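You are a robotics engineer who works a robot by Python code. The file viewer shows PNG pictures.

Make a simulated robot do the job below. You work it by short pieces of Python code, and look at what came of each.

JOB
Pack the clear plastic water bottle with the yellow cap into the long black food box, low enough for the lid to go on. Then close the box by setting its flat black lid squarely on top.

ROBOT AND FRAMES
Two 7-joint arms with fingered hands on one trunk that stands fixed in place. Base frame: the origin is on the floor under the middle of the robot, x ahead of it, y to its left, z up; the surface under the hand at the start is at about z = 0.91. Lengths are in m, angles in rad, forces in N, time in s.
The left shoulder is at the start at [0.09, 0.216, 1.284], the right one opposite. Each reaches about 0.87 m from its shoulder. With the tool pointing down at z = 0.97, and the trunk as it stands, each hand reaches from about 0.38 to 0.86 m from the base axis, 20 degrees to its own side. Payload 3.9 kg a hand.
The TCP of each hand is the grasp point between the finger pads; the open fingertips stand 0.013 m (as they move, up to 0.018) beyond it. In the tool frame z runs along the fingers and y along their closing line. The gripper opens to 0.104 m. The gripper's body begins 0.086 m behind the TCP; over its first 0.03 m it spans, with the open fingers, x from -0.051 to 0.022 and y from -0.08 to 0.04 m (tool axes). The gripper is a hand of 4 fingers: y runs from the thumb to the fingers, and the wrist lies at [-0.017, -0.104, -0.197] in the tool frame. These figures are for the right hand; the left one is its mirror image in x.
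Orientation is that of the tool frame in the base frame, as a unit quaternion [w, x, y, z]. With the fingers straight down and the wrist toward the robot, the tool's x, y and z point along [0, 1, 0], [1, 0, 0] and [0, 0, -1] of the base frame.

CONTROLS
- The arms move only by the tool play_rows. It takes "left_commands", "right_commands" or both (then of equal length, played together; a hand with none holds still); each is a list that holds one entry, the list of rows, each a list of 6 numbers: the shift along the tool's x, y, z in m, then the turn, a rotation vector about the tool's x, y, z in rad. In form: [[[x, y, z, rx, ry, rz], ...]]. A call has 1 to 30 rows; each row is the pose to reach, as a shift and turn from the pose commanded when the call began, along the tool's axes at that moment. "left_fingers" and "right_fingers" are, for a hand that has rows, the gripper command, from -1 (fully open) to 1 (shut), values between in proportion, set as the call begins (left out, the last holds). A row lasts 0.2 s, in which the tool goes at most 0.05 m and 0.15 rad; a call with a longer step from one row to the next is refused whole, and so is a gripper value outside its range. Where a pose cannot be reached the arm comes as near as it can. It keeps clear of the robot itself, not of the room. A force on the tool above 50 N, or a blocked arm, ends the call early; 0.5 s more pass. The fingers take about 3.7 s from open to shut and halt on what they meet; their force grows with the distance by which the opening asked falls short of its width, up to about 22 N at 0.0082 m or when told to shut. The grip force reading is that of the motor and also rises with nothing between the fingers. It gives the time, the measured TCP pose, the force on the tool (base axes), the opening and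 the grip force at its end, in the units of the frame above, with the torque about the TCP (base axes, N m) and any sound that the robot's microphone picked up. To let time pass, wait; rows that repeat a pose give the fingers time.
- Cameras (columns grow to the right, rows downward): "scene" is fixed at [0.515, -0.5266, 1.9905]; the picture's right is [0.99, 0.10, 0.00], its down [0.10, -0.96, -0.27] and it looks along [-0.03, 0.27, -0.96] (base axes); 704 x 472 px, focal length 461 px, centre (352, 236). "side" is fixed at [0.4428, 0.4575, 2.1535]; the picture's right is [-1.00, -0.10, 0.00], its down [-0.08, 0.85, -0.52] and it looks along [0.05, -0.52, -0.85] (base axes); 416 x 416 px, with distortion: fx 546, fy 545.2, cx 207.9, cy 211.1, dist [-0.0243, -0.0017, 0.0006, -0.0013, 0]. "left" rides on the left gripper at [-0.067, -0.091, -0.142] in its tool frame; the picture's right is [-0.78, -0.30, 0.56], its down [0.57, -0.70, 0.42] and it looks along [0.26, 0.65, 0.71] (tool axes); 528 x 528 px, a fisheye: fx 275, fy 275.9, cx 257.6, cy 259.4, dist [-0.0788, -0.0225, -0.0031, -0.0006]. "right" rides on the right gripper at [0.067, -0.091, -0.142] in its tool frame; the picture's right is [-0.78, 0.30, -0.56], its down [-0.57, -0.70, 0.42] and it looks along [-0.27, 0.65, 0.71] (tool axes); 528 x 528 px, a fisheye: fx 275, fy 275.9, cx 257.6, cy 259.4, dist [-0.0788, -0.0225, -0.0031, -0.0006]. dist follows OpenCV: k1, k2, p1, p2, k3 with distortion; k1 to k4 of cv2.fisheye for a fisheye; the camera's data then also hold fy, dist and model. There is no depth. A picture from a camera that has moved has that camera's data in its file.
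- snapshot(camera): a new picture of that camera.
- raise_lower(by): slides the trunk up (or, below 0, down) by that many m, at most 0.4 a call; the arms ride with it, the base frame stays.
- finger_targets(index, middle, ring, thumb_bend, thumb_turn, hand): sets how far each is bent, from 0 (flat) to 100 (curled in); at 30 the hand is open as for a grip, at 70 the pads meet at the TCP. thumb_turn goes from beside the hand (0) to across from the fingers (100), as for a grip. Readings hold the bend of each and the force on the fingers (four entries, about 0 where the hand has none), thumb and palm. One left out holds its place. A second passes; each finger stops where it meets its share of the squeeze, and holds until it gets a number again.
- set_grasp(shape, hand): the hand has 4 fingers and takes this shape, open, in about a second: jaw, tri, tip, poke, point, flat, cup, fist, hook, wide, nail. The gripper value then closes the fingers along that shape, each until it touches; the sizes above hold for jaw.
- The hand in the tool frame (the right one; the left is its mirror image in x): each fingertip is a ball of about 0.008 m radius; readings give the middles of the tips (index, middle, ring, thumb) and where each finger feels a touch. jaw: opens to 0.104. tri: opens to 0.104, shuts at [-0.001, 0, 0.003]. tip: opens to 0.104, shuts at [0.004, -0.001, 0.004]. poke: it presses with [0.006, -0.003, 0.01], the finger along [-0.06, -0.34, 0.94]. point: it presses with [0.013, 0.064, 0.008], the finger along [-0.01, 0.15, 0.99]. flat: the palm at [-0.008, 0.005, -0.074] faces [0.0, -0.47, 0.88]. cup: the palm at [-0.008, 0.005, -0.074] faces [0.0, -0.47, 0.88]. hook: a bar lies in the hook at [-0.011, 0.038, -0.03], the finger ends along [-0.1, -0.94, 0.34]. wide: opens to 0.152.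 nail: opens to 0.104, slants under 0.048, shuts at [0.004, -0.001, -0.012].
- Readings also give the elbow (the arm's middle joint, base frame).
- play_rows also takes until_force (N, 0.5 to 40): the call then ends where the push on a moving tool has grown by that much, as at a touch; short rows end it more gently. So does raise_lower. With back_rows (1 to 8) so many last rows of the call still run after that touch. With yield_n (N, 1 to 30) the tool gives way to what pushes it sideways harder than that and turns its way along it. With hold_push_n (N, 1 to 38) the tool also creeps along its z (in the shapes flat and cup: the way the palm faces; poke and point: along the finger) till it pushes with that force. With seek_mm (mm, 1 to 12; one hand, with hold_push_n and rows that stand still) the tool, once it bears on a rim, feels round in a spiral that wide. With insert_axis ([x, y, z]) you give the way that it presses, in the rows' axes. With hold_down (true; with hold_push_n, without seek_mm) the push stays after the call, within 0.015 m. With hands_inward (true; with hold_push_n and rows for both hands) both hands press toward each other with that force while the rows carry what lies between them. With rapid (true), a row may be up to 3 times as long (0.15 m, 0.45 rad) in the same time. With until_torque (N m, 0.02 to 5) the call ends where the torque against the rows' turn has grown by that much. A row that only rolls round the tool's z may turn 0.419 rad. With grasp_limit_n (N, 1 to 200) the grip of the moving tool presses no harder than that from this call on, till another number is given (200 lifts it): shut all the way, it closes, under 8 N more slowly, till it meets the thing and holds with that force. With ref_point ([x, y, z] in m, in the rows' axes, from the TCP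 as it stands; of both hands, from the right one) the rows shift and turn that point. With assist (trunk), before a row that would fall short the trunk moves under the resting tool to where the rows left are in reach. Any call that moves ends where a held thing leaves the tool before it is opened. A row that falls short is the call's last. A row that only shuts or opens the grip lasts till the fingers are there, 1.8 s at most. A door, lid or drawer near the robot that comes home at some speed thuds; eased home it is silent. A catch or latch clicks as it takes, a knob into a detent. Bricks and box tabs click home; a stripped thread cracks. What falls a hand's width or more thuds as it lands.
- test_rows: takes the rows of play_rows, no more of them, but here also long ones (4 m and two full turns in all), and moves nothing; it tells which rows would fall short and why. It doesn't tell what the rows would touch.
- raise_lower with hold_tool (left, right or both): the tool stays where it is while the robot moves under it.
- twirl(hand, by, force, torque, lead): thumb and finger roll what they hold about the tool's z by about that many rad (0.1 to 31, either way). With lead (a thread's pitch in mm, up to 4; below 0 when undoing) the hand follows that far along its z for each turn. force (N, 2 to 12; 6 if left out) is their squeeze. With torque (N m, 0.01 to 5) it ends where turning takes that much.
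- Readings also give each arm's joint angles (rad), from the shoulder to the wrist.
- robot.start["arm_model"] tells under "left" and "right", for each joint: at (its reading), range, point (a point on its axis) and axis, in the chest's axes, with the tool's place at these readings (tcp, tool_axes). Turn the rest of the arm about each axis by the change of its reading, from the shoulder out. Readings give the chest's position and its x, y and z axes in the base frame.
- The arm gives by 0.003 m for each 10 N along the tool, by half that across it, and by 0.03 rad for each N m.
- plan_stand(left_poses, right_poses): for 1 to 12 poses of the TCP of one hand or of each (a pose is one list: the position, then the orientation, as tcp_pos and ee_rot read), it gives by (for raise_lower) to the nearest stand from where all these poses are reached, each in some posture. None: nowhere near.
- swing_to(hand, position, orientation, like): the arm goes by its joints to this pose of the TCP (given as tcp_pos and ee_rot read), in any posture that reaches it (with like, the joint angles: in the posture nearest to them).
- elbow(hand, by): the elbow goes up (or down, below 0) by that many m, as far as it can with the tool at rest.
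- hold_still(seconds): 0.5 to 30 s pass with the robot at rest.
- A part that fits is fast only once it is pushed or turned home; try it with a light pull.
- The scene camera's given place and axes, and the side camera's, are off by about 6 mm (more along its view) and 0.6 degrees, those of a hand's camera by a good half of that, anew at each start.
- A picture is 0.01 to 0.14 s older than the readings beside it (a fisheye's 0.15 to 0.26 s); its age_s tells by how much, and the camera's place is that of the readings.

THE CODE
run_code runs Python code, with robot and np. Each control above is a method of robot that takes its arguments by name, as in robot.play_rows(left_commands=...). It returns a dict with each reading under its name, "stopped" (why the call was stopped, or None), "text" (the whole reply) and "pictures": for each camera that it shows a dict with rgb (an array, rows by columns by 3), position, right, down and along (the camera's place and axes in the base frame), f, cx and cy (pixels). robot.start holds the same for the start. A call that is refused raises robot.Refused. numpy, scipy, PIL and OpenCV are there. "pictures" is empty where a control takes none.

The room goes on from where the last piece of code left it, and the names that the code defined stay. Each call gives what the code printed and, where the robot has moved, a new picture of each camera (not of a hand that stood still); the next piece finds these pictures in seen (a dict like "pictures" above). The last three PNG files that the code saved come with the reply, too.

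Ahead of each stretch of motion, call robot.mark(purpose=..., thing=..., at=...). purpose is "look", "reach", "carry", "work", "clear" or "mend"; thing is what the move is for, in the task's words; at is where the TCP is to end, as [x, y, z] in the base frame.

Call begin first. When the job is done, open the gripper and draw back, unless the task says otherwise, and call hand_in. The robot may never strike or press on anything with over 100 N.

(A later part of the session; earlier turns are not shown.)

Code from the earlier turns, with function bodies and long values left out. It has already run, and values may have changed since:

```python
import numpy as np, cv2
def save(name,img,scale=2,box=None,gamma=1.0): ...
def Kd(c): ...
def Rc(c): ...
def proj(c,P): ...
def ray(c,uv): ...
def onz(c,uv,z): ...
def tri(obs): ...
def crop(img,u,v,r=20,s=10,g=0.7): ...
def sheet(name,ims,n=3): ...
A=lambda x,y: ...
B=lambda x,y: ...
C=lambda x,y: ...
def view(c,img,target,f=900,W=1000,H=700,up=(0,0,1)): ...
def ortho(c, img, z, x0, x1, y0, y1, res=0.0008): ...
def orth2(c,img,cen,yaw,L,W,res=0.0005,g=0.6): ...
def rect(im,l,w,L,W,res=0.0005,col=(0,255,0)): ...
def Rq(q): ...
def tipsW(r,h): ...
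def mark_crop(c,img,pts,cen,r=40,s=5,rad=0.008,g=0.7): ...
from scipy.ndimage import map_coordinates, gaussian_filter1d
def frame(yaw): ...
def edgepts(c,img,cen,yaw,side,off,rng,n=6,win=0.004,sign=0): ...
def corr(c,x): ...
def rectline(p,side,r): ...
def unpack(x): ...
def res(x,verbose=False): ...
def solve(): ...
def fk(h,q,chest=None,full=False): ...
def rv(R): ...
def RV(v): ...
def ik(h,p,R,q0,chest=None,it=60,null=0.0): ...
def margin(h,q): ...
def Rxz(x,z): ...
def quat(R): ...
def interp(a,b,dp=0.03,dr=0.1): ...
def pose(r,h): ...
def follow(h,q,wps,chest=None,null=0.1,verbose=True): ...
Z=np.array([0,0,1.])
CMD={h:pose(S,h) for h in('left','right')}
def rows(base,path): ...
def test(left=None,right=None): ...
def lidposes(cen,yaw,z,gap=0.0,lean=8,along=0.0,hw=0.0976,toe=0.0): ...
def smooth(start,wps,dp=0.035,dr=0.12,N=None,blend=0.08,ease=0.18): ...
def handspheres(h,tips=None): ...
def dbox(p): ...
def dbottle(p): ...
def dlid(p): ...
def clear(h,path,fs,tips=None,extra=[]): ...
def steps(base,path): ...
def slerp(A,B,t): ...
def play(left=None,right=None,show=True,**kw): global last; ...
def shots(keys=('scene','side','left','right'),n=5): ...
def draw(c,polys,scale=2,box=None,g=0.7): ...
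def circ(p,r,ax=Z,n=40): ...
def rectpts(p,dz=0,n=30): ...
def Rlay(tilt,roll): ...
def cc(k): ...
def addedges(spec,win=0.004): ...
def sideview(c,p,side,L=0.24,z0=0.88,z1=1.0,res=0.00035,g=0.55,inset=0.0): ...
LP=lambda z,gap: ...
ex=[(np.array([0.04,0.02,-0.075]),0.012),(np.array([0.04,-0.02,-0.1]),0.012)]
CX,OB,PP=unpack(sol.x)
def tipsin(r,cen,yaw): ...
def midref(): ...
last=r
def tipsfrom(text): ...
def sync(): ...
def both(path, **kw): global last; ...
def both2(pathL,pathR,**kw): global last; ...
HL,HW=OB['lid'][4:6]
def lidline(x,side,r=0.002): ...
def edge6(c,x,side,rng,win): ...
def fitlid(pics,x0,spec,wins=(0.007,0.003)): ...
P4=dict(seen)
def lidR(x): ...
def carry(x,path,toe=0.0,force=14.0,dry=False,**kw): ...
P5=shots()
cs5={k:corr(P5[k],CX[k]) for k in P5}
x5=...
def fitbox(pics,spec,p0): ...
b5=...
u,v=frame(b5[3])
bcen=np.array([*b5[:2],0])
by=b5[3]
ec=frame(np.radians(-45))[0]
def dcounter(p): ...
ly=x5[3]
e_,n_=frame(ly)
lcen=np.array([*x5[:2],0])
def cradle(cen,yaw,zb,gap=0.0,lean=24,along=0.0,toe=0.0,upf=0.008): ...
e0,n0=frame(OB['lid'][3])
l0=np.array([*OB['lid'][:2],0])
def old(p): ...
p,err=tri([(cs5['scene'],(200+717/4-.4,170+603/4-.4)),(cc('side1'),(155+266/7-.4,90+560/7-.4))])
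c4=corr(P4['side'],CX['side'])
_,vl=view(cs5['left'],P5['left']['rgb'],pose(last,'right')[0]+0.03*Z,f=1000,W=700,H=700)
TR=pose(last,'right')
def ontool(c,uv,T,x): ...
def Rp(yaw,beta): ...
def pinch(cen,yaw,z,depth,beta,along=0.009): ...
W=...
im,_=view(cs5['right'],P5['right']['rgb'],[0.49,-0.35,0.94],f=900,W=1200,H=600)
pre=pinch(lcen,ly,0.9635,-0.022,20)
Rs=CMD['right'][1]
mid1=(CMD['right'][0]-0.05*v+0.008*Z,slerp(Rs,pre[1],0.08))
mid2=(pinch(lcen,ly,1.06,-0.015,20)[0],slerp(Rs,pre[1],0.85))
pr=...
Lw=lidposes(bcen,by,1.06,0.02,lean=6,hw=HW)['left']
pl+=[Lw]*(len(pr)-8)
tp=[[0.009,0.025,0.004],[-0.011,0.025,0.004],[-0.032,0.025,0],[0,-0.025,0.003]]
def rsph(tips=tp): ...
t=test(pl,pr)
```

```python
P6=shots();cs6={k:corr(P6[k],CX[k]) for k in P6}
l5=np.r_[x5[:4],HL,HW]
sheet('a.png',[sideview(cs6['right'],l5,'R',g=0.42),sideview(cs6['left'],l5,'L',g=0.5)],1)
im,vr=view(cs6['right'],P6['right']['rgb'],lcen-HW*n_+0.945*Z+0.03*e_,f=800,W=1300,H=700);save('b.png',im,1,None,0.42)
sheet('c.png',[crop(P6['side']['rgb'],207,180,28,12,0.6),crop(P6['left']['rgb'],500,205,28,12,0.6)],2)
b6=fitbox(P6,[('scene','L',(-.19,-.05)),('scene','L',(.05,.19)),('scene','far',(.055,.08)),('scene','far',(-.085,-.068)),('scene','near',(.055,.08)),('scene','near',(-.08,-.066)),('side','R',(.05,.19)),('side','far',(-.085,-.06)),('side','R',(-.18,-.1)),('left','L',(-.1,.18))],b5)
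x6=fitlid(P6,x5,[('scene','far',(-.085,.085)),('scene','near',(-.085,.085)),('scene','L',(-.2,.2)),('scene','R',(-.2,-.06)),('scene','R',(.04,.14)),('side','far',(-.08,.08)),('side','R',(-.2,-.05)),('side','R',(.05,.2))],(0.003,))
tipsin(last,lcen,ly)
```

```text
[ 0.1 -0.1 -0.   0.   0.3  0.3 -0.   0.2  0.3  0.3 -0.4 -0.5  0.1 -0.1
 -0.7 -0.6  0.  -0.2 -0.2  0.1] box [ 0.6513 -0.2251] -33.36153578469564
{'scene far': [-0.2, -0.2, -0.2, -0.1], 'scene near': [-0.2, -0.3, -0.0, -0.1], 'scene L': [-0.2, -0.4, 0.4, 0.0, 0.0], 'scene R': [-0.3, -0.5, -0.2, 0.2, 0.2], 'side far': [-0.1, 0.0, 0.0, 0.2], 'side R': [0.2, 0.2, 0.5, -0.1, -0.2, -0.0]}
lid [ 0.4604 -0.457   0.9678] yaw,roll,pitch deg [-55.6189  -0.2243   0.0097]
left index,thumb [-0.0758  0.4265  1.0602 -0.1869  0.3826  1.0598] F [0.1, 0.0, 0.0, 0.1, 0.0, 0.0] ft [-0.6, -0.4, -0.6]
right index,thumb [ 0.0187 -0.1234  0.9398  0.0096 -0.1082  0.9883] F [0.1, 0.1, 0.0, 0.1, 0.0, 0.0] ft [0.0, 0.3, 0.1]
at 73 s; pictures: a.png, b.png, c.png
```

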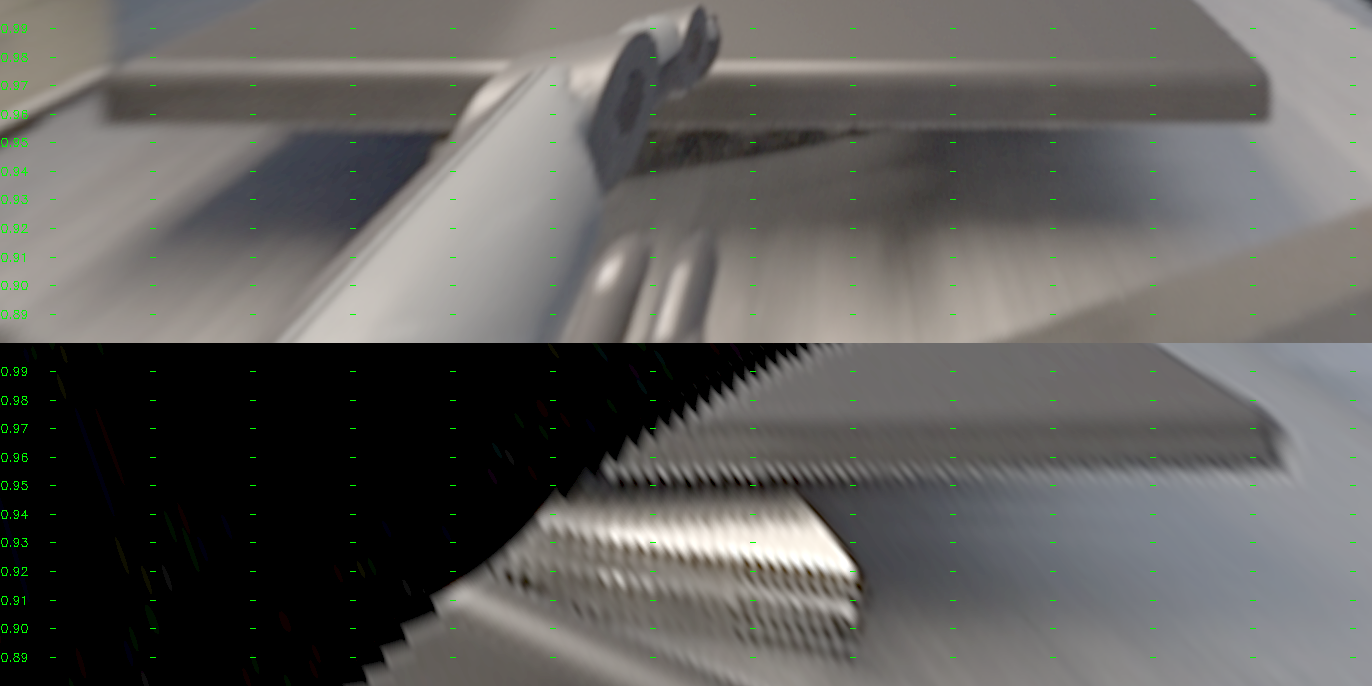

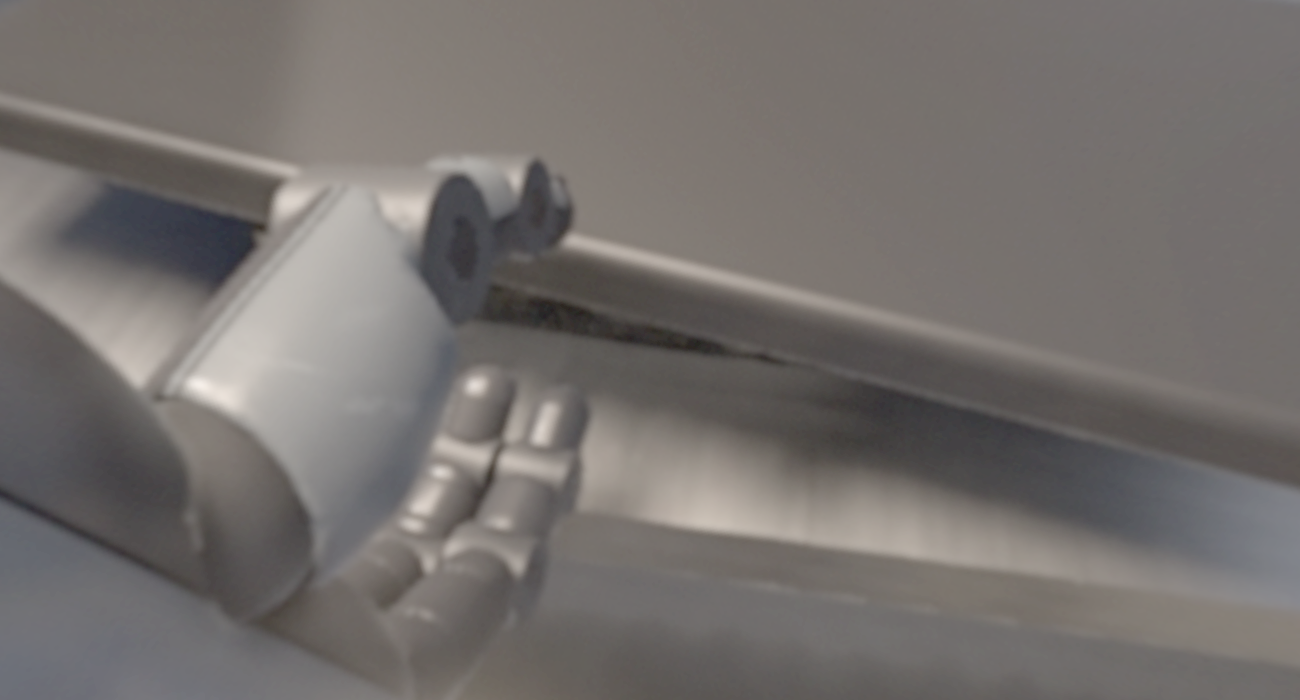

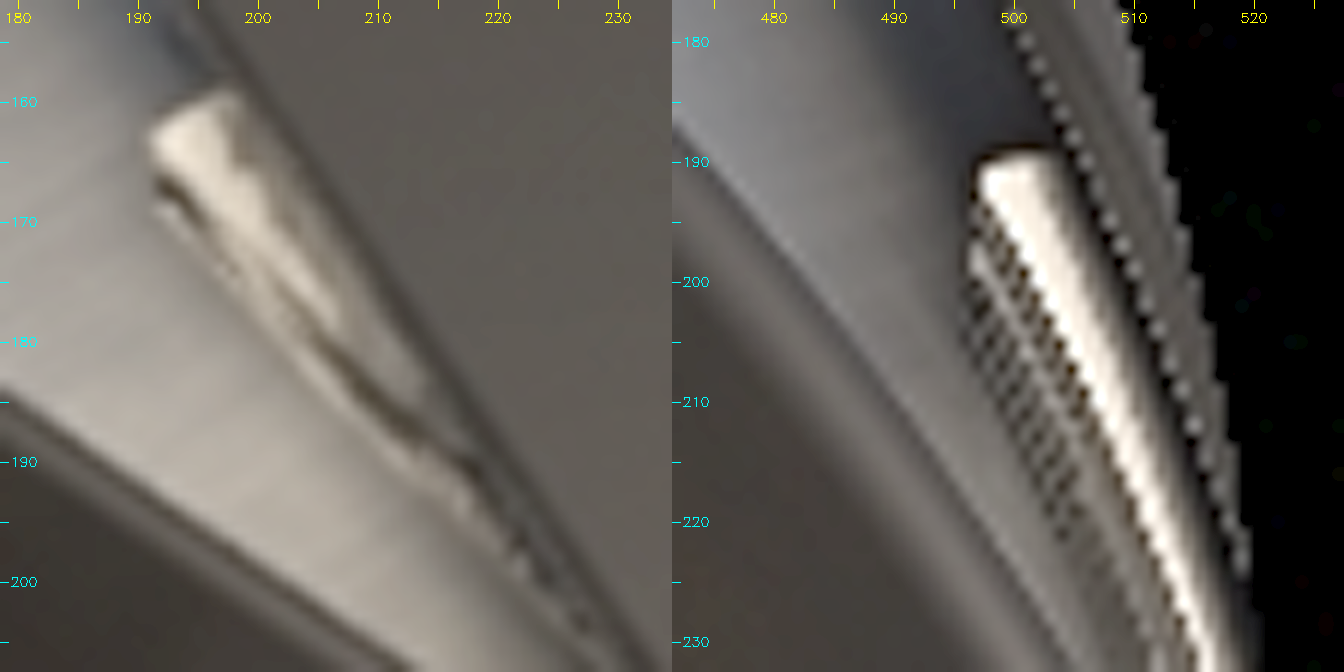

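```python
u,v=frame(b6[3]);bcen=np.array([*b6[:2],0]);by=b6[3];Rb=RV([0,0,by])
ds=np.arange(-0.014,0.0425,0.008)
pi=[pinch(lcen,ly,0.9635,d,20) for d in ds]
r=play(None,pi,until_force=2.5);tipsin(r,lcen,ly)
w=tipsW(r,'right')-lcen;print('depths',w@n_+HW,'tcp',(pose(r,'right')[0]-lcen)@n_+HW)
```

```text
right err mm [-17.5 -11.4  -1.3] rad [-0.    -0.002  0.002]
time_s: 77.3
left_tcp_pos: [0.7235, -0.1144, 1.0614]
left_ee_rot: [0.031, 0.856, 0.514, -0.043]
left_ft_force: [0.6, 0.0, 0.3]
left_ft_torque: [0.04, 0.05, 0.01]
left_width: 0.0963
left_grip_force: 0.0
left_shape: jaw
left_bend: [30.0, 30.0, 30.0, 36.0, 97.0]
left_finger forces: [0.1, 0.1, 0.0, 0.0, 0.1, 0.0]
left_fingertips: [[-0.0122, 0.0586, 0.0029], [0.0109, 0.0602, 0.0041], [0.0354, 0.0598, 0.0002], [-0.0001, -0.0603, 0.0008]]
left_joint angles: [1.567, 0.337, -1.429, 1.009, 1.381, -0.826, 0.639]
left_elbow: [0.3792, 0.1987, 1.2779]
right_tcp_pos: [0.4022, -0.507, 0.9622]
right_ee_rot: [-0.508, 0.725, -0.381, 0.268]
right_ft_force: [0.1, 0.1, 0.0]
right_ft_torque: [-0.03, -0.03, -0.02]
right_width: 0.0359
right_grip_force: 0.0
right_shape: jaw
right_bend: [57.0, 57.0, 56.0, 56.0, 100.0]
right_finger forces: [0.0, 0.1, 0.1, 0.1, 0.1, 0.2]
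right_fingertips: [[0.0088, 0.0256, 0.0039], [-0.0111, 0.025, 0.0043], [-0.0317, 0.026, 0.0009], [-0.0002, -0.0252, 0.0017]]
right_joint angles: [-0.398, 0.649, 0.74, 1.66, -1.843, 1.538, -1.182]
right_elbow: [-0.0215, -0.4066, 1.058]
right joints allow a turn about the tool's z of: [5.411, -1.396]
trunk travel left (down, up): [-0.715, 0.225]
chest position: [0.0004, 0.0002, 1.2613]
chest axes: [[1.0, 0.0002, 0.0], [-0.0002, 1.0, 0.0003], [0.0, -0.0003, 1.0]]
stopped in row 7 (right hand): the force on the tool changed by as much as was asked; the commanded pose now lies on the row's line, as far along as the tool got
left index,thumb [-0.0763  0.4269  1.0603 -0.1873  0.3826  1.0601] F [0.1, 0.1, 0.0, 0.0, 0.1, 0.0] ft [0.6, 0.0, 0.3]
right index,thumb [ 0.0174 -0.0812  0.9368  0.0083 -0.066   0.9853] F [0.0, 0.1, 0.1, 0.1, 0.1, 0.2] ft [0.1, 0.1, 0.0]
depths [0.0161 0.0166 0.0131 0.0313] tcp 0.021138518325529737
at 78 s; pictures: scene, right, side
```

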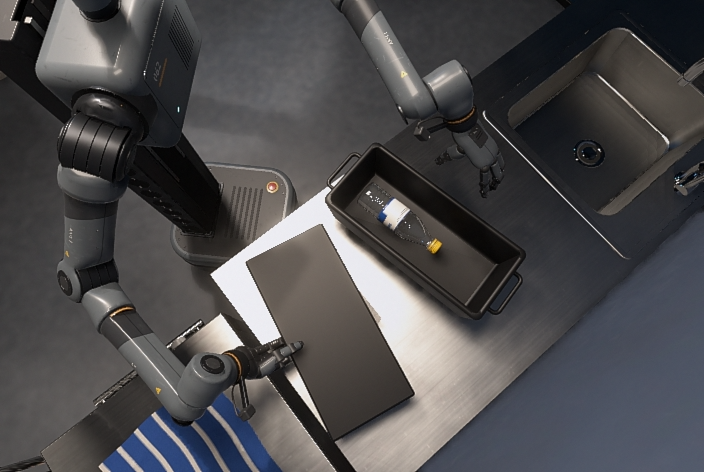

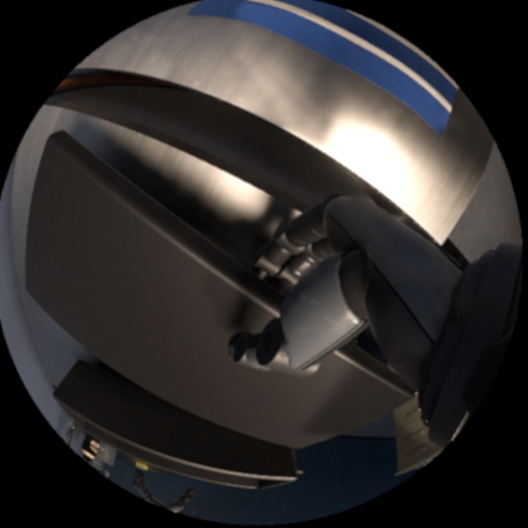

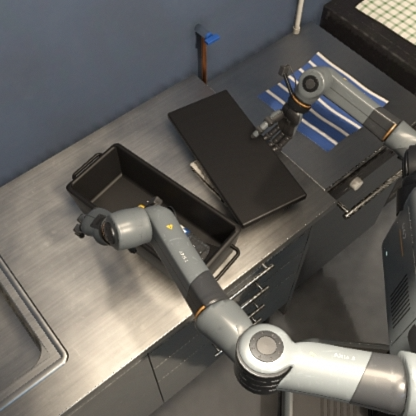

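```python
CMD['right']=pinch(lcen,ly,0.9635,0.0205,20)
r=play(None,[CMD['right']],right_fingers=1.0,grasp_limit_n=9.0,show=False)
print(r['stopped'],r['right_width'],r['right_finger forces'],r.get('right_touch'),r['right_ft_force'],r['right_ft_torque'],r['right_fingertips'])
if r['right_finger forces'][4]>4 and not r['stopped']:
    c0=CMD['right']
    pp=smooth(c0,[(c0[0]-0.033*n_+0.002*Z,c0[1])],N=6,blend=0)
    r=play(None,pp)
```

```text
right err mm [0.2 0.1 0.2] rad [-0.    -0.002  0.002]
None 0.0222 [4.4, 3.3, 1.0, 0.0, 5.6, 0.1] [[0.008, 0.0131, 0.0021], [-0.0111, 0.015, 0.0078], [-0.0304, 0.0141, -0.002], [0.0, -0.0109, 0.0043]] [0.3, 1.2, 0.0] [-0.02, 0.0, 0.05] [[0.008, 0.0184, 0.0041], [-0.0116, 0.0186, 0.0037], [-0.0304, 0.0203, 0.0004], [0.0, -0.0178, 0.002]]
right err mm [ 0.3  0.1 -1.3] rad [-0.    -0.002  0.002]
time_s: 83.4
left_tcp_pos: [0.7237, -0.1149, 1.0611]
left_ee_rot: [0.03, 0.857, 0.513, -0.044]
left_ft_force: [-0.2, -0.3, 0.7]
left_ft_torque: [0.03, 0.0, -0.03]
left_width: 0.0963
left_grip_force: 0.2
left_shape: jaw
left_bend: [30.0, 30.0, 30.0, 36.0, 97.0]
left_finger forces: [0.0, 0.0, 0.0, 0.0, 0.1, 0.0]
left_fingertips: [[-0.0122, 0.0586, 0.0029], [0.0109, 0.0602, 0.0041], [0.0354, 0.0598, 0.0002], [-0.0001, -0.0603, 0.0008]]
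left_joint angles: [1.567, 0.335, -1.429, 1.009, 1.381, -0.827, 0.639]
left_elbow: [0.3792, 0.1987, 1.2779]
right_tcp_pos: [0.375, -0.5263, 0.9642]
right_ee_rot: [-0.508, 0.725, -0.381, 0.268]
right_ft_force: [1.0, 0.0, -1.7]
right_ft_torque: [0.01, -0.02, -0.03]
right_width: 0.0222
right_grip_force: 8.8
right_shape: jaw
right_bend: [62.0, 62.0, 61.0, 61.0, 100.0]
right_finger forces: [4.4, 3.3, 1.0, 0.1, 5.5, 0.0]
right_fingertips: [[0.008, 0.0184, 0.0041], [-0.0116, 0.0186, 0.0037], [-0.0304, 0.0203, 0.0004], [0.0, -0.0178, 0.002]]
right_touch: [[0.0082, 0.0129, 0.0022], [-0.0096, 0.0151, 0.007], [-0.0308, 0.0133, -0.0013], [-0.0003, -0.0117, 0.0037]]
right_joint angles: [-0.457, 0.649, 0.796, 1.642, -1.801, 1.553, -1.246]
right_elbow: [-0.0414, -0.4107, 1.0617]
right joints allow a turn about the tool's z of: [5.236, -1.396]
trunk travel left (down, up): [-0.715, 0.225]
chest position: [0.0009, 0.0001, 1.2613]
chest axes: [[1.0, 0.0, -0.0004], [0.0001, 1.0, 0.0004], [0.0004, -0.0004, 1.0]]
at 84 s; pictures: scene, right, side
```

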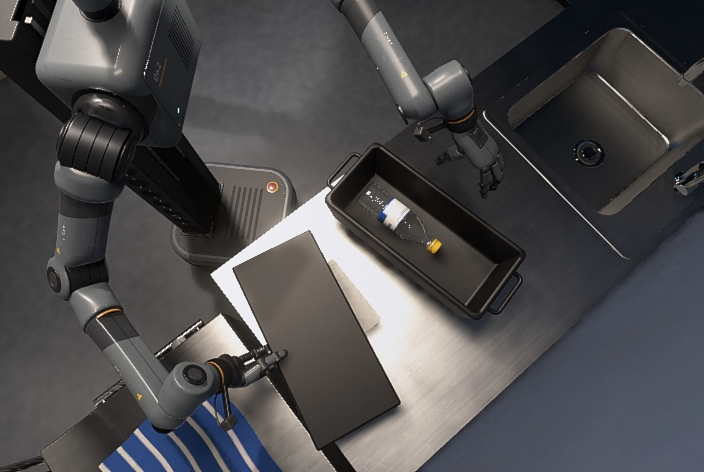

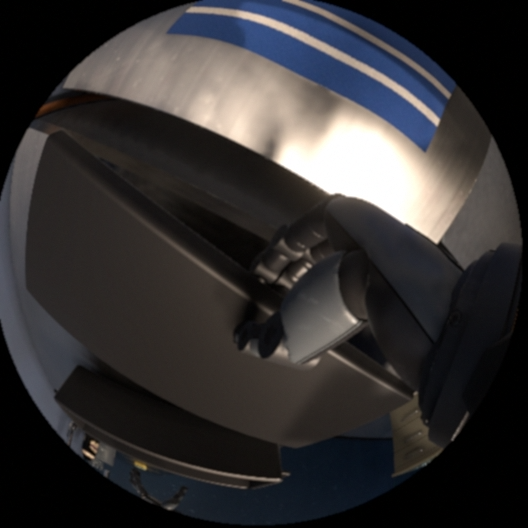

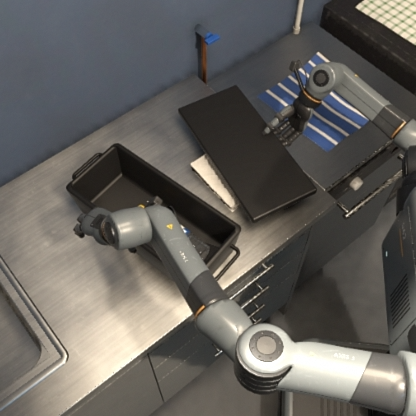

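```python
P7=dict(seen)
x7=x6.copy();x7[:3]+=-0.029*n_
x7=fitlid(P7,x7,[('scene','far',(-.06,.085)),('scene','near',(-.085,.085)),('scene','L',(.09,.2)),('scene','L',(-.2,-.15)),('scene','R',(-.2,-.1)),('side','far',(-.08,.08)),('side','R',(-.2,-.06)),('side','R',(.1,.2))],(0.005,0.003))
print('lid centre in stand frame',old(x7[:3]))
c7={k:corr(P7[k],CX[k]) for k in P7}
sheet('a.png',[rect(orth2(c7[k],P7[k]['rgb'],l0+z*Z,OB['lid'][3],0.16,0.14,0.0005,0.9),0.089,0.089,0.16,0.14,0.0005) for z in(0.95,0.912) for k in('scene','side')],2)
```

```text
{'scene far': [-0.2, -0.2, -0.2], 'scene near': [-0.2, 0.1, -0.2, -0.2], 'scene L': [-0.0, -0.0, -0.2], 'scene R': [-0.5, -0.2], 'side far': [-0.2, -0.0, 0.2, 0.2], 'side R': [1.0, -0.1, -0.1, -0.0, -0.0]}
lid [ 0.4376 -0.4728  0.9692] yaw,roll,pitch deg [-56.2223  -1.1339   0.083 ]
lid centre in stand frame [ 0.0238 -0.0445  0.9692]
at 84 s; pictures: a.png
```

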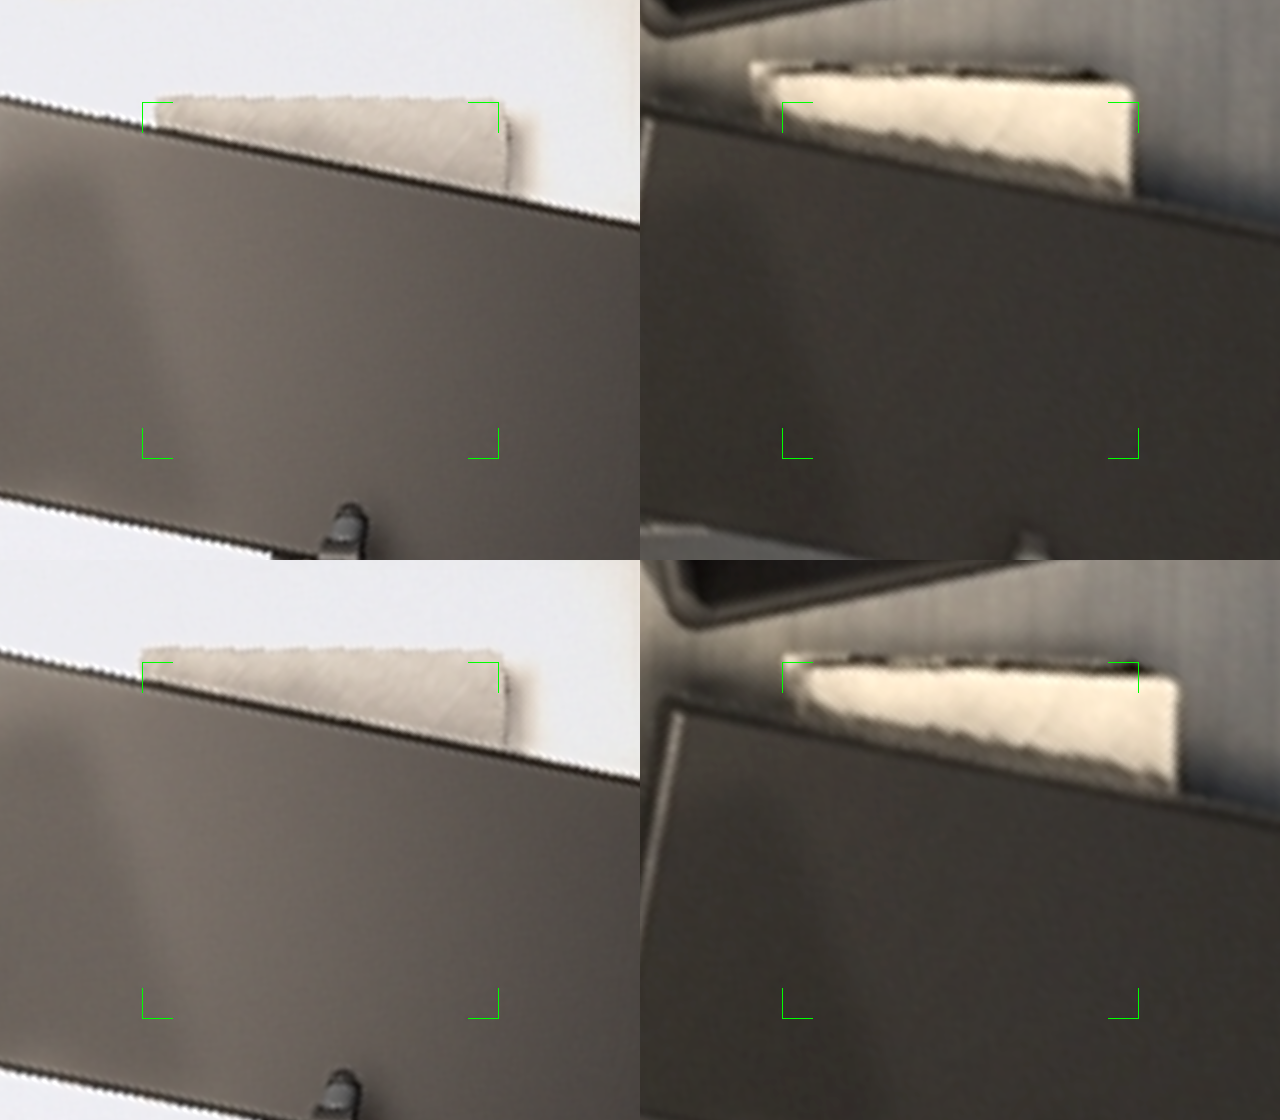

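```python
P7.update(shots(('left',),2));c7={k:corr(P7[k],CX[k]) for k in P7}
def prof(c,z,axis,rng,other):
    s=np.arange(rng[0],rng[1],0.0003);t=np.linspace(other[0],other[1],40);N,T=(n0,e0) if axis=='n' else (e0,n0)
    uv=proj(c,(l0+z*Z+s[:,None,None]*N+t[None,:,None]*T).reshape(-1,3))
    return s,map_coordinates(c['rgb'].astype(float).mean(2),[uv[:,1],uv[:,0]],order=1).reshape(len(s),-1).mean(1)
for z in(0.928,0.935,0.942):
    o=[]
    for k,sg_ in(('scene',1),('side',-1),('left',-1)):
        s,val=prof(c7[k],z,'n',(0.07,0.115),(0.02,0.07));o.append(s[(sg_*gaussian_filter1d(val,3,order=1)).argmax()])
    for k,sg_ in(('scene',-1),('side',-1),('left',-1)):
        s,val=prof(c7[k],z,'e',(0.075,0.115),(0.066,0.078));o.append(s[(sg_*gaussian_filter1d(val,3,order=1)).argmax()])
    print(z,np.array(o))
l7=np.r_[x7[:4],HL,HW]
sheet('a.png',[sideview(c7['left'],l7,'L',g=0.5),sideview(c7['side'],l7,'L',g=0.6),sideview(c7['right'],l7,'R',g=0.42)],1)
im,vr=view(c7['right'],P7['right']['rgb'],pose(last,'right')[0]+0.03*e_,f=800,W=1200,H=700);save('b.png',im,1,None,0.42)
# counter height from its right edge, scene against the right camera (picture 6)
for z in(0.906,0.912,0.918):
    s,val=prof(cs6['scene'],z,'n',(-0.17,-0.135),(-0.12,-0.06));a1=s[gaussian_filter1d(val,3,order=1).argmax()]
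    s,val=prof(cc('right1'),z,'n',(-0.17,-0.135),(-0.12,-0.06));a2=s[gaussian_filter1d(val,3,order=1).argmax()]
    s,val=prof(cc('right3'),z,'n',(-0.17,-0.135),(-0.12,-0.06));a3=s[gaussian_filter1d(val,3,order=1).argmax()]
    s,val=prof(cs6['right'],z,'n',(-0.16,-0.13),(0.04,0.09));a4=s[gaussian_filter1d(val,3,order=1).argmax()]
    print(z,np.array([a1,a2,a3,a4]))
```

```text
0.928 [0.094  0.0898 0.0838 0.0924 0.0981 0.1011]
0.935 [0.0931 0.0928 0.0895 0.0924 0.0939 0.0954]
0.942 [0.0922 0.0958 0.0952 0.0924 0.0897 0.09  ]
0.906 [-0.1511 -0.1511 -0.1604 -0.1459]
0.912 [-0.1505 -0.1499 -0.1571 -0.1489]
0.918 [-0.1496 -0.1484 -0.1541 -0.1522]
at 86 s; pictures: a.png, b.png
```

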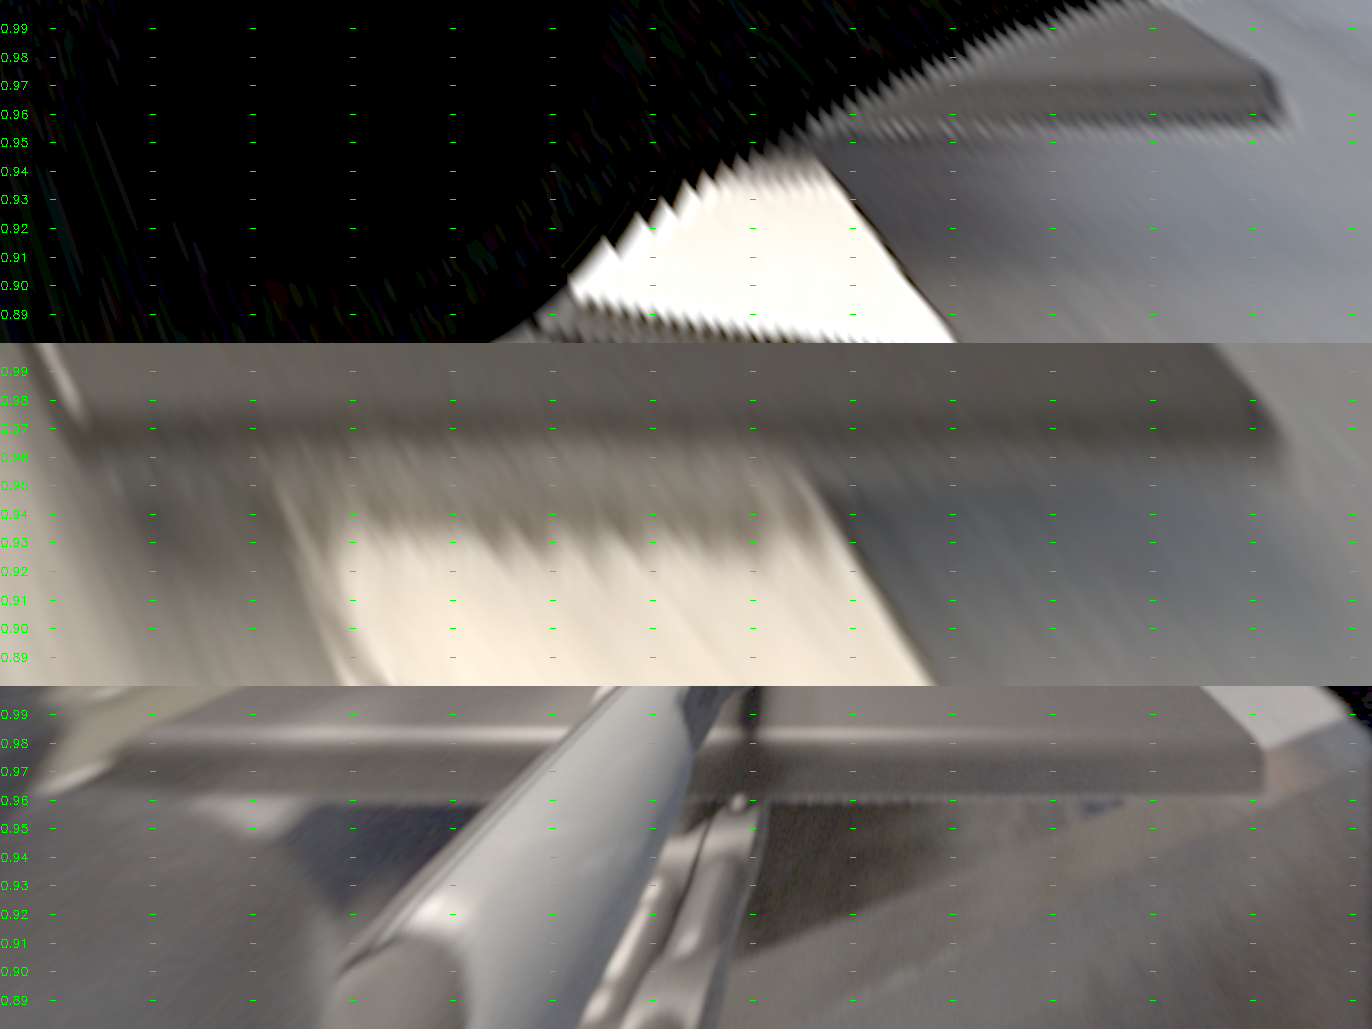

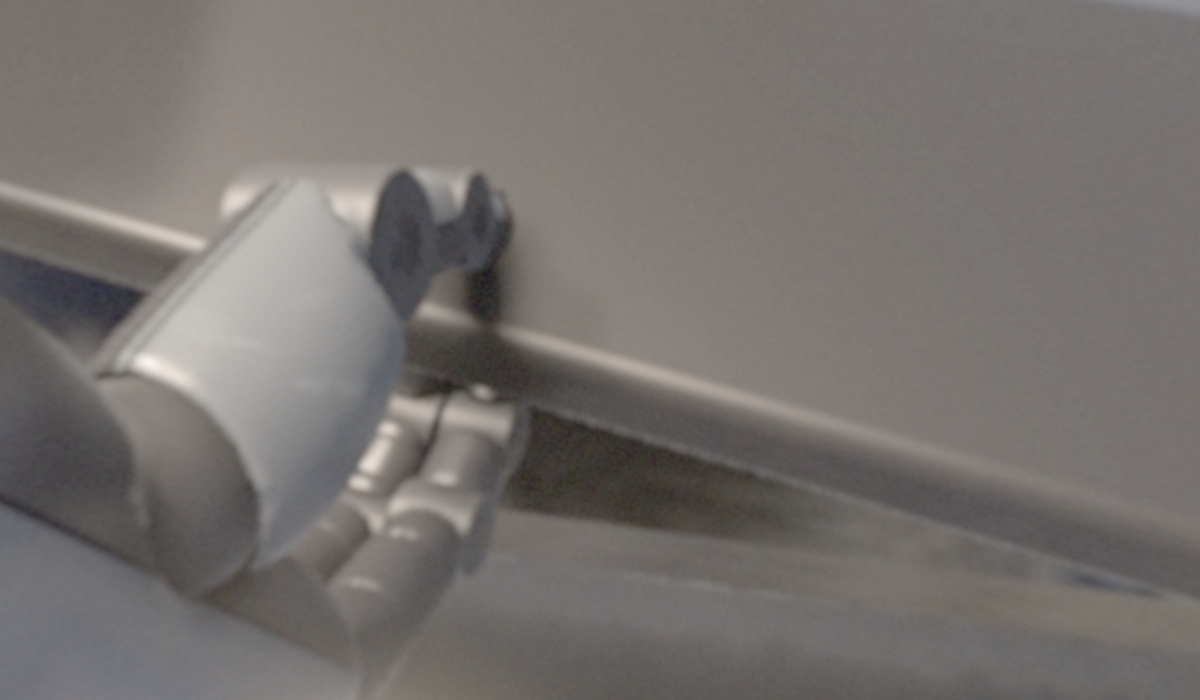

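```python
ly=x7[3];e_,n_=frame(ly);lcen=np.array([*x7[:2],0])
tgt=pinch(lcen,ly,0.9605,0.0175,27)
r=play(None,smooth(CMD['right'],[tgt],N=6,blend=0),right_fingers=0.04,grasp_limit_n=200.0)
w=tipsW(r,'right')-lcen;print('depths',w@n_+HW,'z',w[:,2],'along',w@e_)
```

```text
right err mm [ 0.4 -0.6  1.5] rad [ 0.001 -0.002  0.003]
time_s: 89.5
left_tcp_pos: [0.7236, -0.1147, 1.0612]
left_ee_rot: [0.03, 0.857, 0.513, -0.044]
left_ft_force: [-0.5, 0.2, 0.0]
left_ft_torque: [0.03, -0.02, -0.01]
left_width: 0.0963
left_grip_force: 0.2
left_shape: jaw
left_bend: [30.0, 30.0, 30.0, 36.0, 97.0]
left_finger forces: [0.1, 0.0, 0.1, 0.0, 0.0, 0.0]
left_fingertips: [[-0.0122, 0.0586, 0.0029], [0.0109, 0.0602, 0.0041], [0.0354, 0.0598, 0.0002], [-0.0001, -0.0603, 0.0008]]
left_joint angles: [1.567, 0.335, -1.429, 1.009, 1.381, -0.827, 0.639]
left_elbow: [0.3792, 0.1987, 1.2779]
right_tcp_pos: [0.3767, -0.5252, 0.962]
right_ee_rot: [-0.462, 0.752, -0.4, 0.246]
right_ft_force: [0.8, -0.8, 0.1]
right_ft_torque: [0.0, -0.03, 0.02]
right_width: 0.0482
right_grip_force: 0.0
right_shape: jaw
right_bend: [51.0, 51.0, 51.0, 52.0, 100.0]
right_finger forces: [0.0, 0.0, 0.0, 0.1, 0.1, 0.1]
right_fingertips: [[0.0106, 0.0322, 0.0041], [-0.0114, 0.0327, 0.0036], [-0.0317, 0.0319, -0.0008], [0.0005, -0.0333, 0.0032]]
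right_joint angles: [-0.463, 0.714, 0.759, 1.677, -1.869, 1.573, -1.152]
right_elbow: [-0.0342, -0.4241, 1.0762]
right joints allow a turn about the tool's z of: [5.061, -1.396]
trunk travel left (down, up): [-0.715, 0.225]
chest position: [0.0006, 0.0003, 1.2613]
chest axes: [[1.0, 0.0001, -0.0002], [-0.0001, 1.0, 0.0002], [0.0002, -0.0002, 1.0]]
depths [0.0067 0.0059 0.0023 0.0354] z [0.9314 0.9312 0.9339 0.9903] along [ 0.0204 -0.0016 -0.0219  0.0101]
at 90 s; pictures: scene, right, side
```

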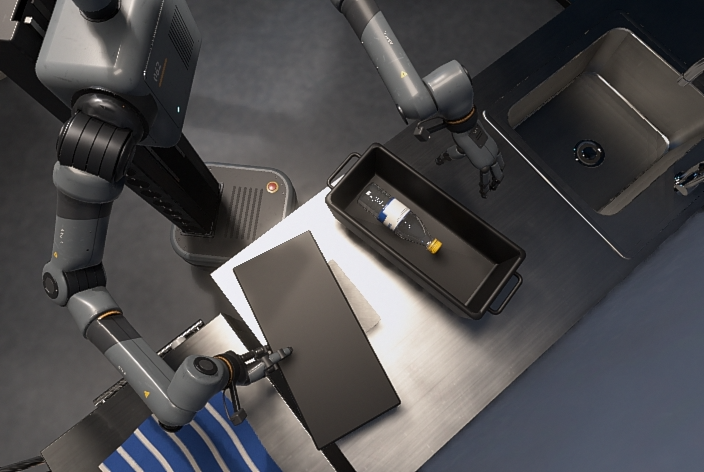

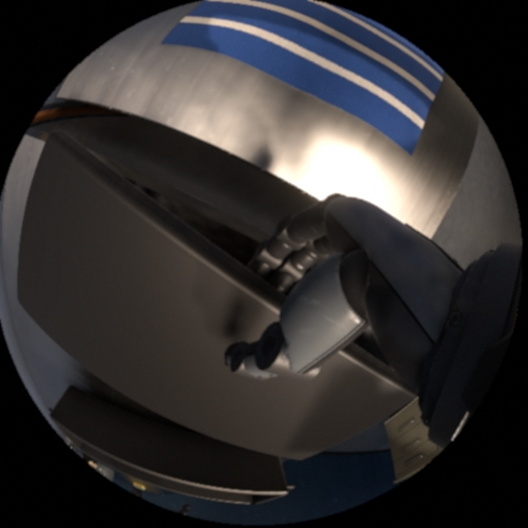

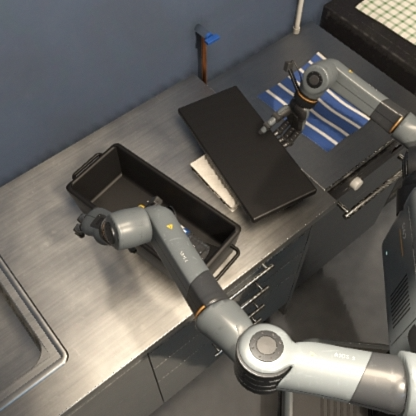

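```python
pi=[pinch(lcen,ly,0.9585,0.0175,24)]+[pinch(lcen,ly,0.959,d,23) for d in(0.021,0.028,0.035,0.042,0.048)]
r=play(None,pi,until_force=2.0)
w=tipsW(r,'right')-lcen;print('depths',w@n_+HW,'z',w[:,2],'along',w@e_)
```

```text
right err mm [1.4 1.9 0.5] rad [-0.001  0.003  0.001]
time_s: 93.7
left_tcp_pos: [0.7235, -0.1146, 1.0612]
left_ee_rot: [0.03, 0.857, 0.513, -0.044]
left_ft_force: [-0.1, -0.2, 0.3]
left_ft_torque: [-0.01, 0.03, 0.03]
left_width: 0.0963
left_grip_force: 0.2
left_shape: jaw
left_bend: [30.0, 30.0, 30.0, 36.0, 97.0]
left_finger forces: [0.1, 0.0, 0.0, 0.0, 0.1, 0.0]
left_fingertips: [[-0.0122, 0.0586, 0.0029], [0.0109, 0.0602, 0.0041], [0.0354, 0.0598, 0.0002], [-0.0001, -0.0603, 0.0008]]
left_joint angles: [1.567, 0.335, -1.429, 1.009, 1.381, -0.826, 0.639]
left_elbow: [0.3806, 0.1977, 1.2803]
right_tcp_pos: [0.403, -0.5058, 0.9595]
right_ee_rot: [-0.486, 0.736, -0.393, 0.259]
right_ft_force: [0.7, -0.7, -0.8]
right_ft_torque: [0.0, 0.01, -0.01]
right_width: 0.0493
right_grip_force: 0.0
right_shape: jaw
right_bend: [51.0, 51.0, 51.0, 51.0, 100.0]
right_finger forces: [0.1, 0.0, 0.1, 0.0, 0.0, 0.0]
right_fingertips: [[0.0106, 0.0322, 0.0041], [-0.0114, 0.0327, 0.0036], [-0.0317, 0.0319, -0.0008], [0.0001, -0.0336, 0.003]]
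right_joint angles: [-0.398, 0.674, 0.719, 1.676, -1.881, 1.545, -1.133]
right_elbow: [-0.0185, -0.4152, 1.0593]
right joints allow a turn about the tool's z of: [4.712, -1.396]
trunk travel left (down, up): [-0.715, 0.225]
chest position: [0.0006, 0.0004, 1.262]
chest axes: [[1.0, 0.0, -0.0002], [0.0, 1.0, 0.0001], [0.0002, -0.0001, 1.0]]
depths [0.0413 0.0406 0.0369 0.0661] z [0.9283 0.928  0.9305 0.9892] along [ 0.0188 -0.0032 -0.0235  0.0083]
at 94 s; pictures: scene, right, side
```

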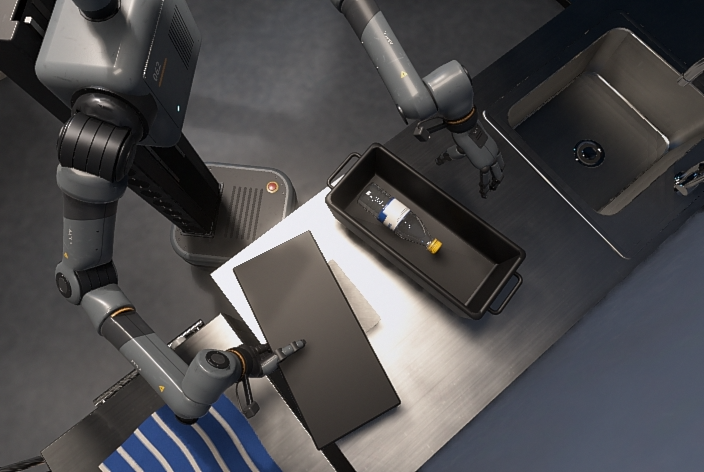

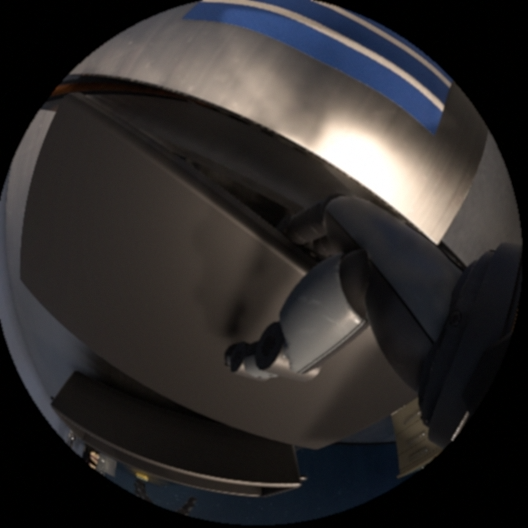

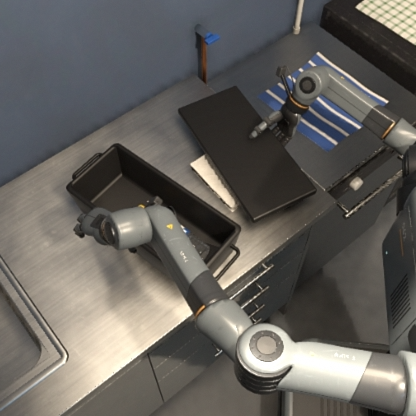

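```python
ft=np.array([0,0.0325,0.004]);c0=CMD['right'];piv=c0[0]+c0[1]@ft
pp=[]
for k,dz in zip((0.05,0.2,0.42,0.66,0.87,1.0),(0.003,0.007,0.011,0.014,0.016,0.017)):
    R=Rp(ly,23-25*k);pp.append((piv+dz*Z-R@ft,R))
r=play(None,pp,show=False);print(r['stopped'],r['right_finger forces'],r['right_ft_force'],r.get('right_touch'))
if not r['stopped']:
    r=play(None,[CMD['right']],right_fingers=1.0)
w=tipsW(r,'right')-lcen;print('depths',w@n_+HW,'z',w[:,2],'along',w@e_)
```

```text
right err mm [-0.2 -0.8  1.3] rad [ 0.001 -0.003  0.001]
None [0.9, 1.0, 0.3, 0.0, 0.1, 0.1] [0.3, -0.2, -2.9] [[0.0093, 0.0273, 0.0049], [-0.0105, 0.0259, 0.0042], [-0.0322, 0.0268, 0.0011], None]
right err mm [2.1 0.6 1.1] rad [-0.001  0.001  0.005]
time_s: 101.6
left_tcp_pos: [0.7236, -0.1152, 1.0612]
left_ee_rot: [0.03, 0.857, 0.513, -0.044]
left_ft_force: [0.3, 0.5, 0.6]
left_mean force: [-0.14, -0.02, -0.02]
left_ft_torque: [0.01, 0.01, -0.02]
left_width: 0.0963
left_grip_force: 0.0
left_shape: jaw
left_bend: [30.0, 30.0, 30.0, 36.0, 97.0]
left_finger forces: [0.0, 0.1, 0.0, 0.0, 0.0, 0.0]
left_fingertips: [[-0.0122, 0.0586, 0.0029], [0.0109, 0.0602, 0.0041], [0.0354, 0.0598, 0.0002], [-0.0001, -0.0603, 0.0008]]
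left_joint angles: [1.567, 0.335, -1.429, 1.009, 1.381, -0.826, 0.639]
left_elbow: [0.3806, 0.1977, 1.2803]
right_tcp_pos: [0.392, -0.5149, 0.978]
right_ee_rot: [0.635, -0.614, 0.326, -0.337]
right_ft_force: [-1.3, -0.5, -0.9]
right_mean force: [-0.14, -0.1, -1.57]
right_ft_torque: [-0.07, 0.07, 0.01]
right_width: 0.0343
right_grip_force: 22.4
right_shape: jaw
right_bend: [53.0, 53.0, 52.0, 63.0, 100.0]
right_finger forces: [10.4, 5.6, 2.5, 0.0, 15.8, 0.0]
right_fingertips: [[0.0098, 0.0304, 0.0038], [-0.0117, 0.0309, 0.0028], [-0.032, 0.0313, 0.0008], [-0.0001, -0.011, 0.0016]]
right_touch: [[0.0099, 0.0254, 0.0046], [-0.0104, 0.0257, 0.0034], [-0.0317, 0.0246, 0.001], [0.0005, -0.0048, 0.0001]]
right_joint angles: [-0.377, 0.476, 0.829, 1.534, -1.595, 1.499, -1.443]
right_elbow: [-0.0233, -0.3738, 1.0305]
right joints allow a turn about the tool's z of: [1.571, -1.222]
trunk travel left (down, up): [-0.715, 0.225]
chest position: [0.0007, -0.0001, 1.262]
chest axes: [[1.0, -0.0001, -0.0003], [0.0001, 1.0, 0.0005], [0.0003, -0.0005, 1.0]]
depths [0.0408 0.0397 0.0376 0.0372] z [0.9477 0.9472 0.9468 0.989 ] along [ 0.0194 -0.0021 -0.0224  0.0095]
at 102 s; pictures: scene, right, side
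```

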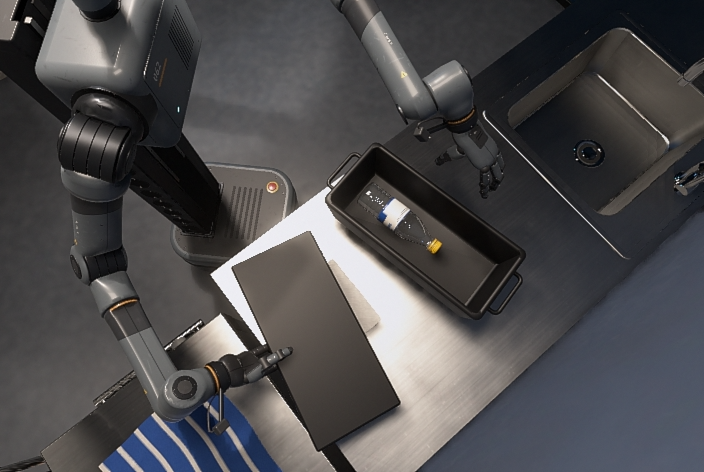

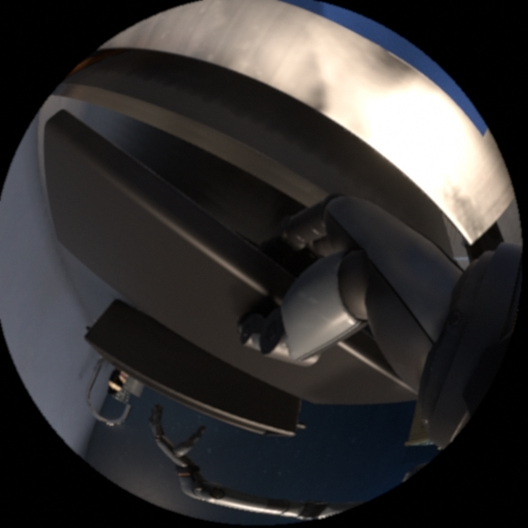

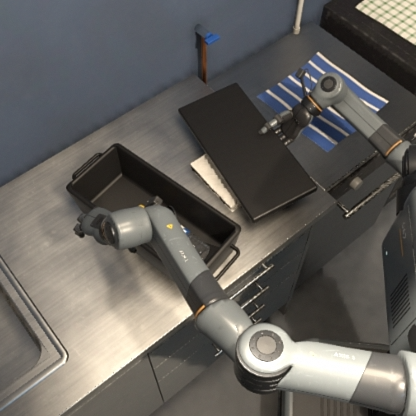

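```python
robot.mark(purpose='carry',thing='flat black lid onto the food box',at=pinch(bcen-0.05*v,by,1.05,0.035,-15)[0].tolist())
gp=np.array([0,0.01,0.003]);c0=CMD['right'];piv=c0[0]+c0[1]@gp
R=Rp(ly,-14)
r=play(None,smooth(c0,[(piv+0.008*Z-R@gp,R)],N=6,blend=0))
P8=shots(('scene','side','right'),1)
spS=[('scene','far',(-.06,.085)),('scene','near',(-.085,.085)),('scene','L',(.09,.2)),('scene','L',(-.2,-.15)),('scene','R',(-.2,-.12)),('side','far',(-.08,.08)),('side','R',(-.2,-.06)),('side','R',(.1,.2))]
x8=fitlid(P8,np.r_[x7[:2],0.989,ly,0,0],spS,(0.007,0.003))
```

```text
right err mm [1.5 0.  1.6] rad [-0.001  0.001  0.001]
time_s: 104.2
left_tcp_pos: [0.7238, -0.1151, 1.0613]
left_ee_rot: [0.03, 0.857, 0.513, -0.044]
left_ft_force: [-0.8, -1.2, 0.2]
left_ft_torque: [-0.01, 0.04, 0.04]
left_width: 0.0963
left_grip_force: 0.0
left_shape: jaw
left_bend: [30.0, 30.0, 30.0, 36.0, 97.0]
left_finger forces: [0.1, 0.1, 0.0, 0.0, 0.0, 0.1]
left_fingertips: [[-0.0122, 0.0586, 0.0029], [0.0109, 0.0602, 0.0041], [0.0354, 0.0598, 0.0002], [-0.0001, -0.0603, 0.0008]]
left_joint angles: [1.569, 0.337, -1.428, 1.009, 1.381, -0.827, 0.639]
left_elbow: [0.379, 0.1984, 1.2746]
right_tcp_pos: [0.3897, -0.5166, 0.9855]
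right_ee_rot: [0.695, -0.544, 0.29, -0.371]
right_ft_force: [0.1, -0.6, -3.4]
right_ft_torque: [-0.16, 0.15, -0.01]
right_width: 0.0334
right_grip_force: 21.8
right_shape: jaw
right_bend: [53.0, 53.0, 53.0, 63.0, 100.0]
right_finger forces: [11.2, 5.8, 2.6, 0.0, 15.7, 0.1]
right_fingertips: [[0.0098, 0.0304, 0.0038], [-0.0119, 0.0297, 0.0026], [-0.0324, 0.0307, 0.0003], [0.0009, -0.012, 0.0012]]
right_touch: [[0.0097, 0.0249, 0.0038], [-0.0115, 0.0246, 0.0039], [-0.0321, 0.024, 0.0009], [0.0015, -0.0061, 0.0]]
right_joint angles: [-0.319, 0.394, 0.874, 1.449, -1.478, 1.532, -1.566]
right_elbow: [-0.0089, -0.3519, 1.0137]
right joints allow a turn about the tool's z of: [1.222, -1.222]
trunk travel left (down, up): [-0.715, 0.225]
chest position: [0.0002, -0.0002, 1.2615]
chest axes: [[1.0, 0.0, -0.0004], [0.0, 1.0, 0.0005], [0.0004, -0.0005, 1.0]]
{'scene far': [-0.2, -0.0, -0.3], 'scene near': [-0.1, -0.1, 0.0, -0.2], 'scene L': [-0.2, 0.0, -0.2], 'scene R': [-0.4, -0.2], 'side far': [-0.1, 0.0, 0.1, 0.2], 'side R': [0.1, 0.2, 0.2, 0.1, -0.3]}
lid [ 0.4365 -0.4742  0.9918] yaw,roll,pitch deg [-56.3144   3.7233  -0.0372]
at 105 s; pictures: scene, right, side
```

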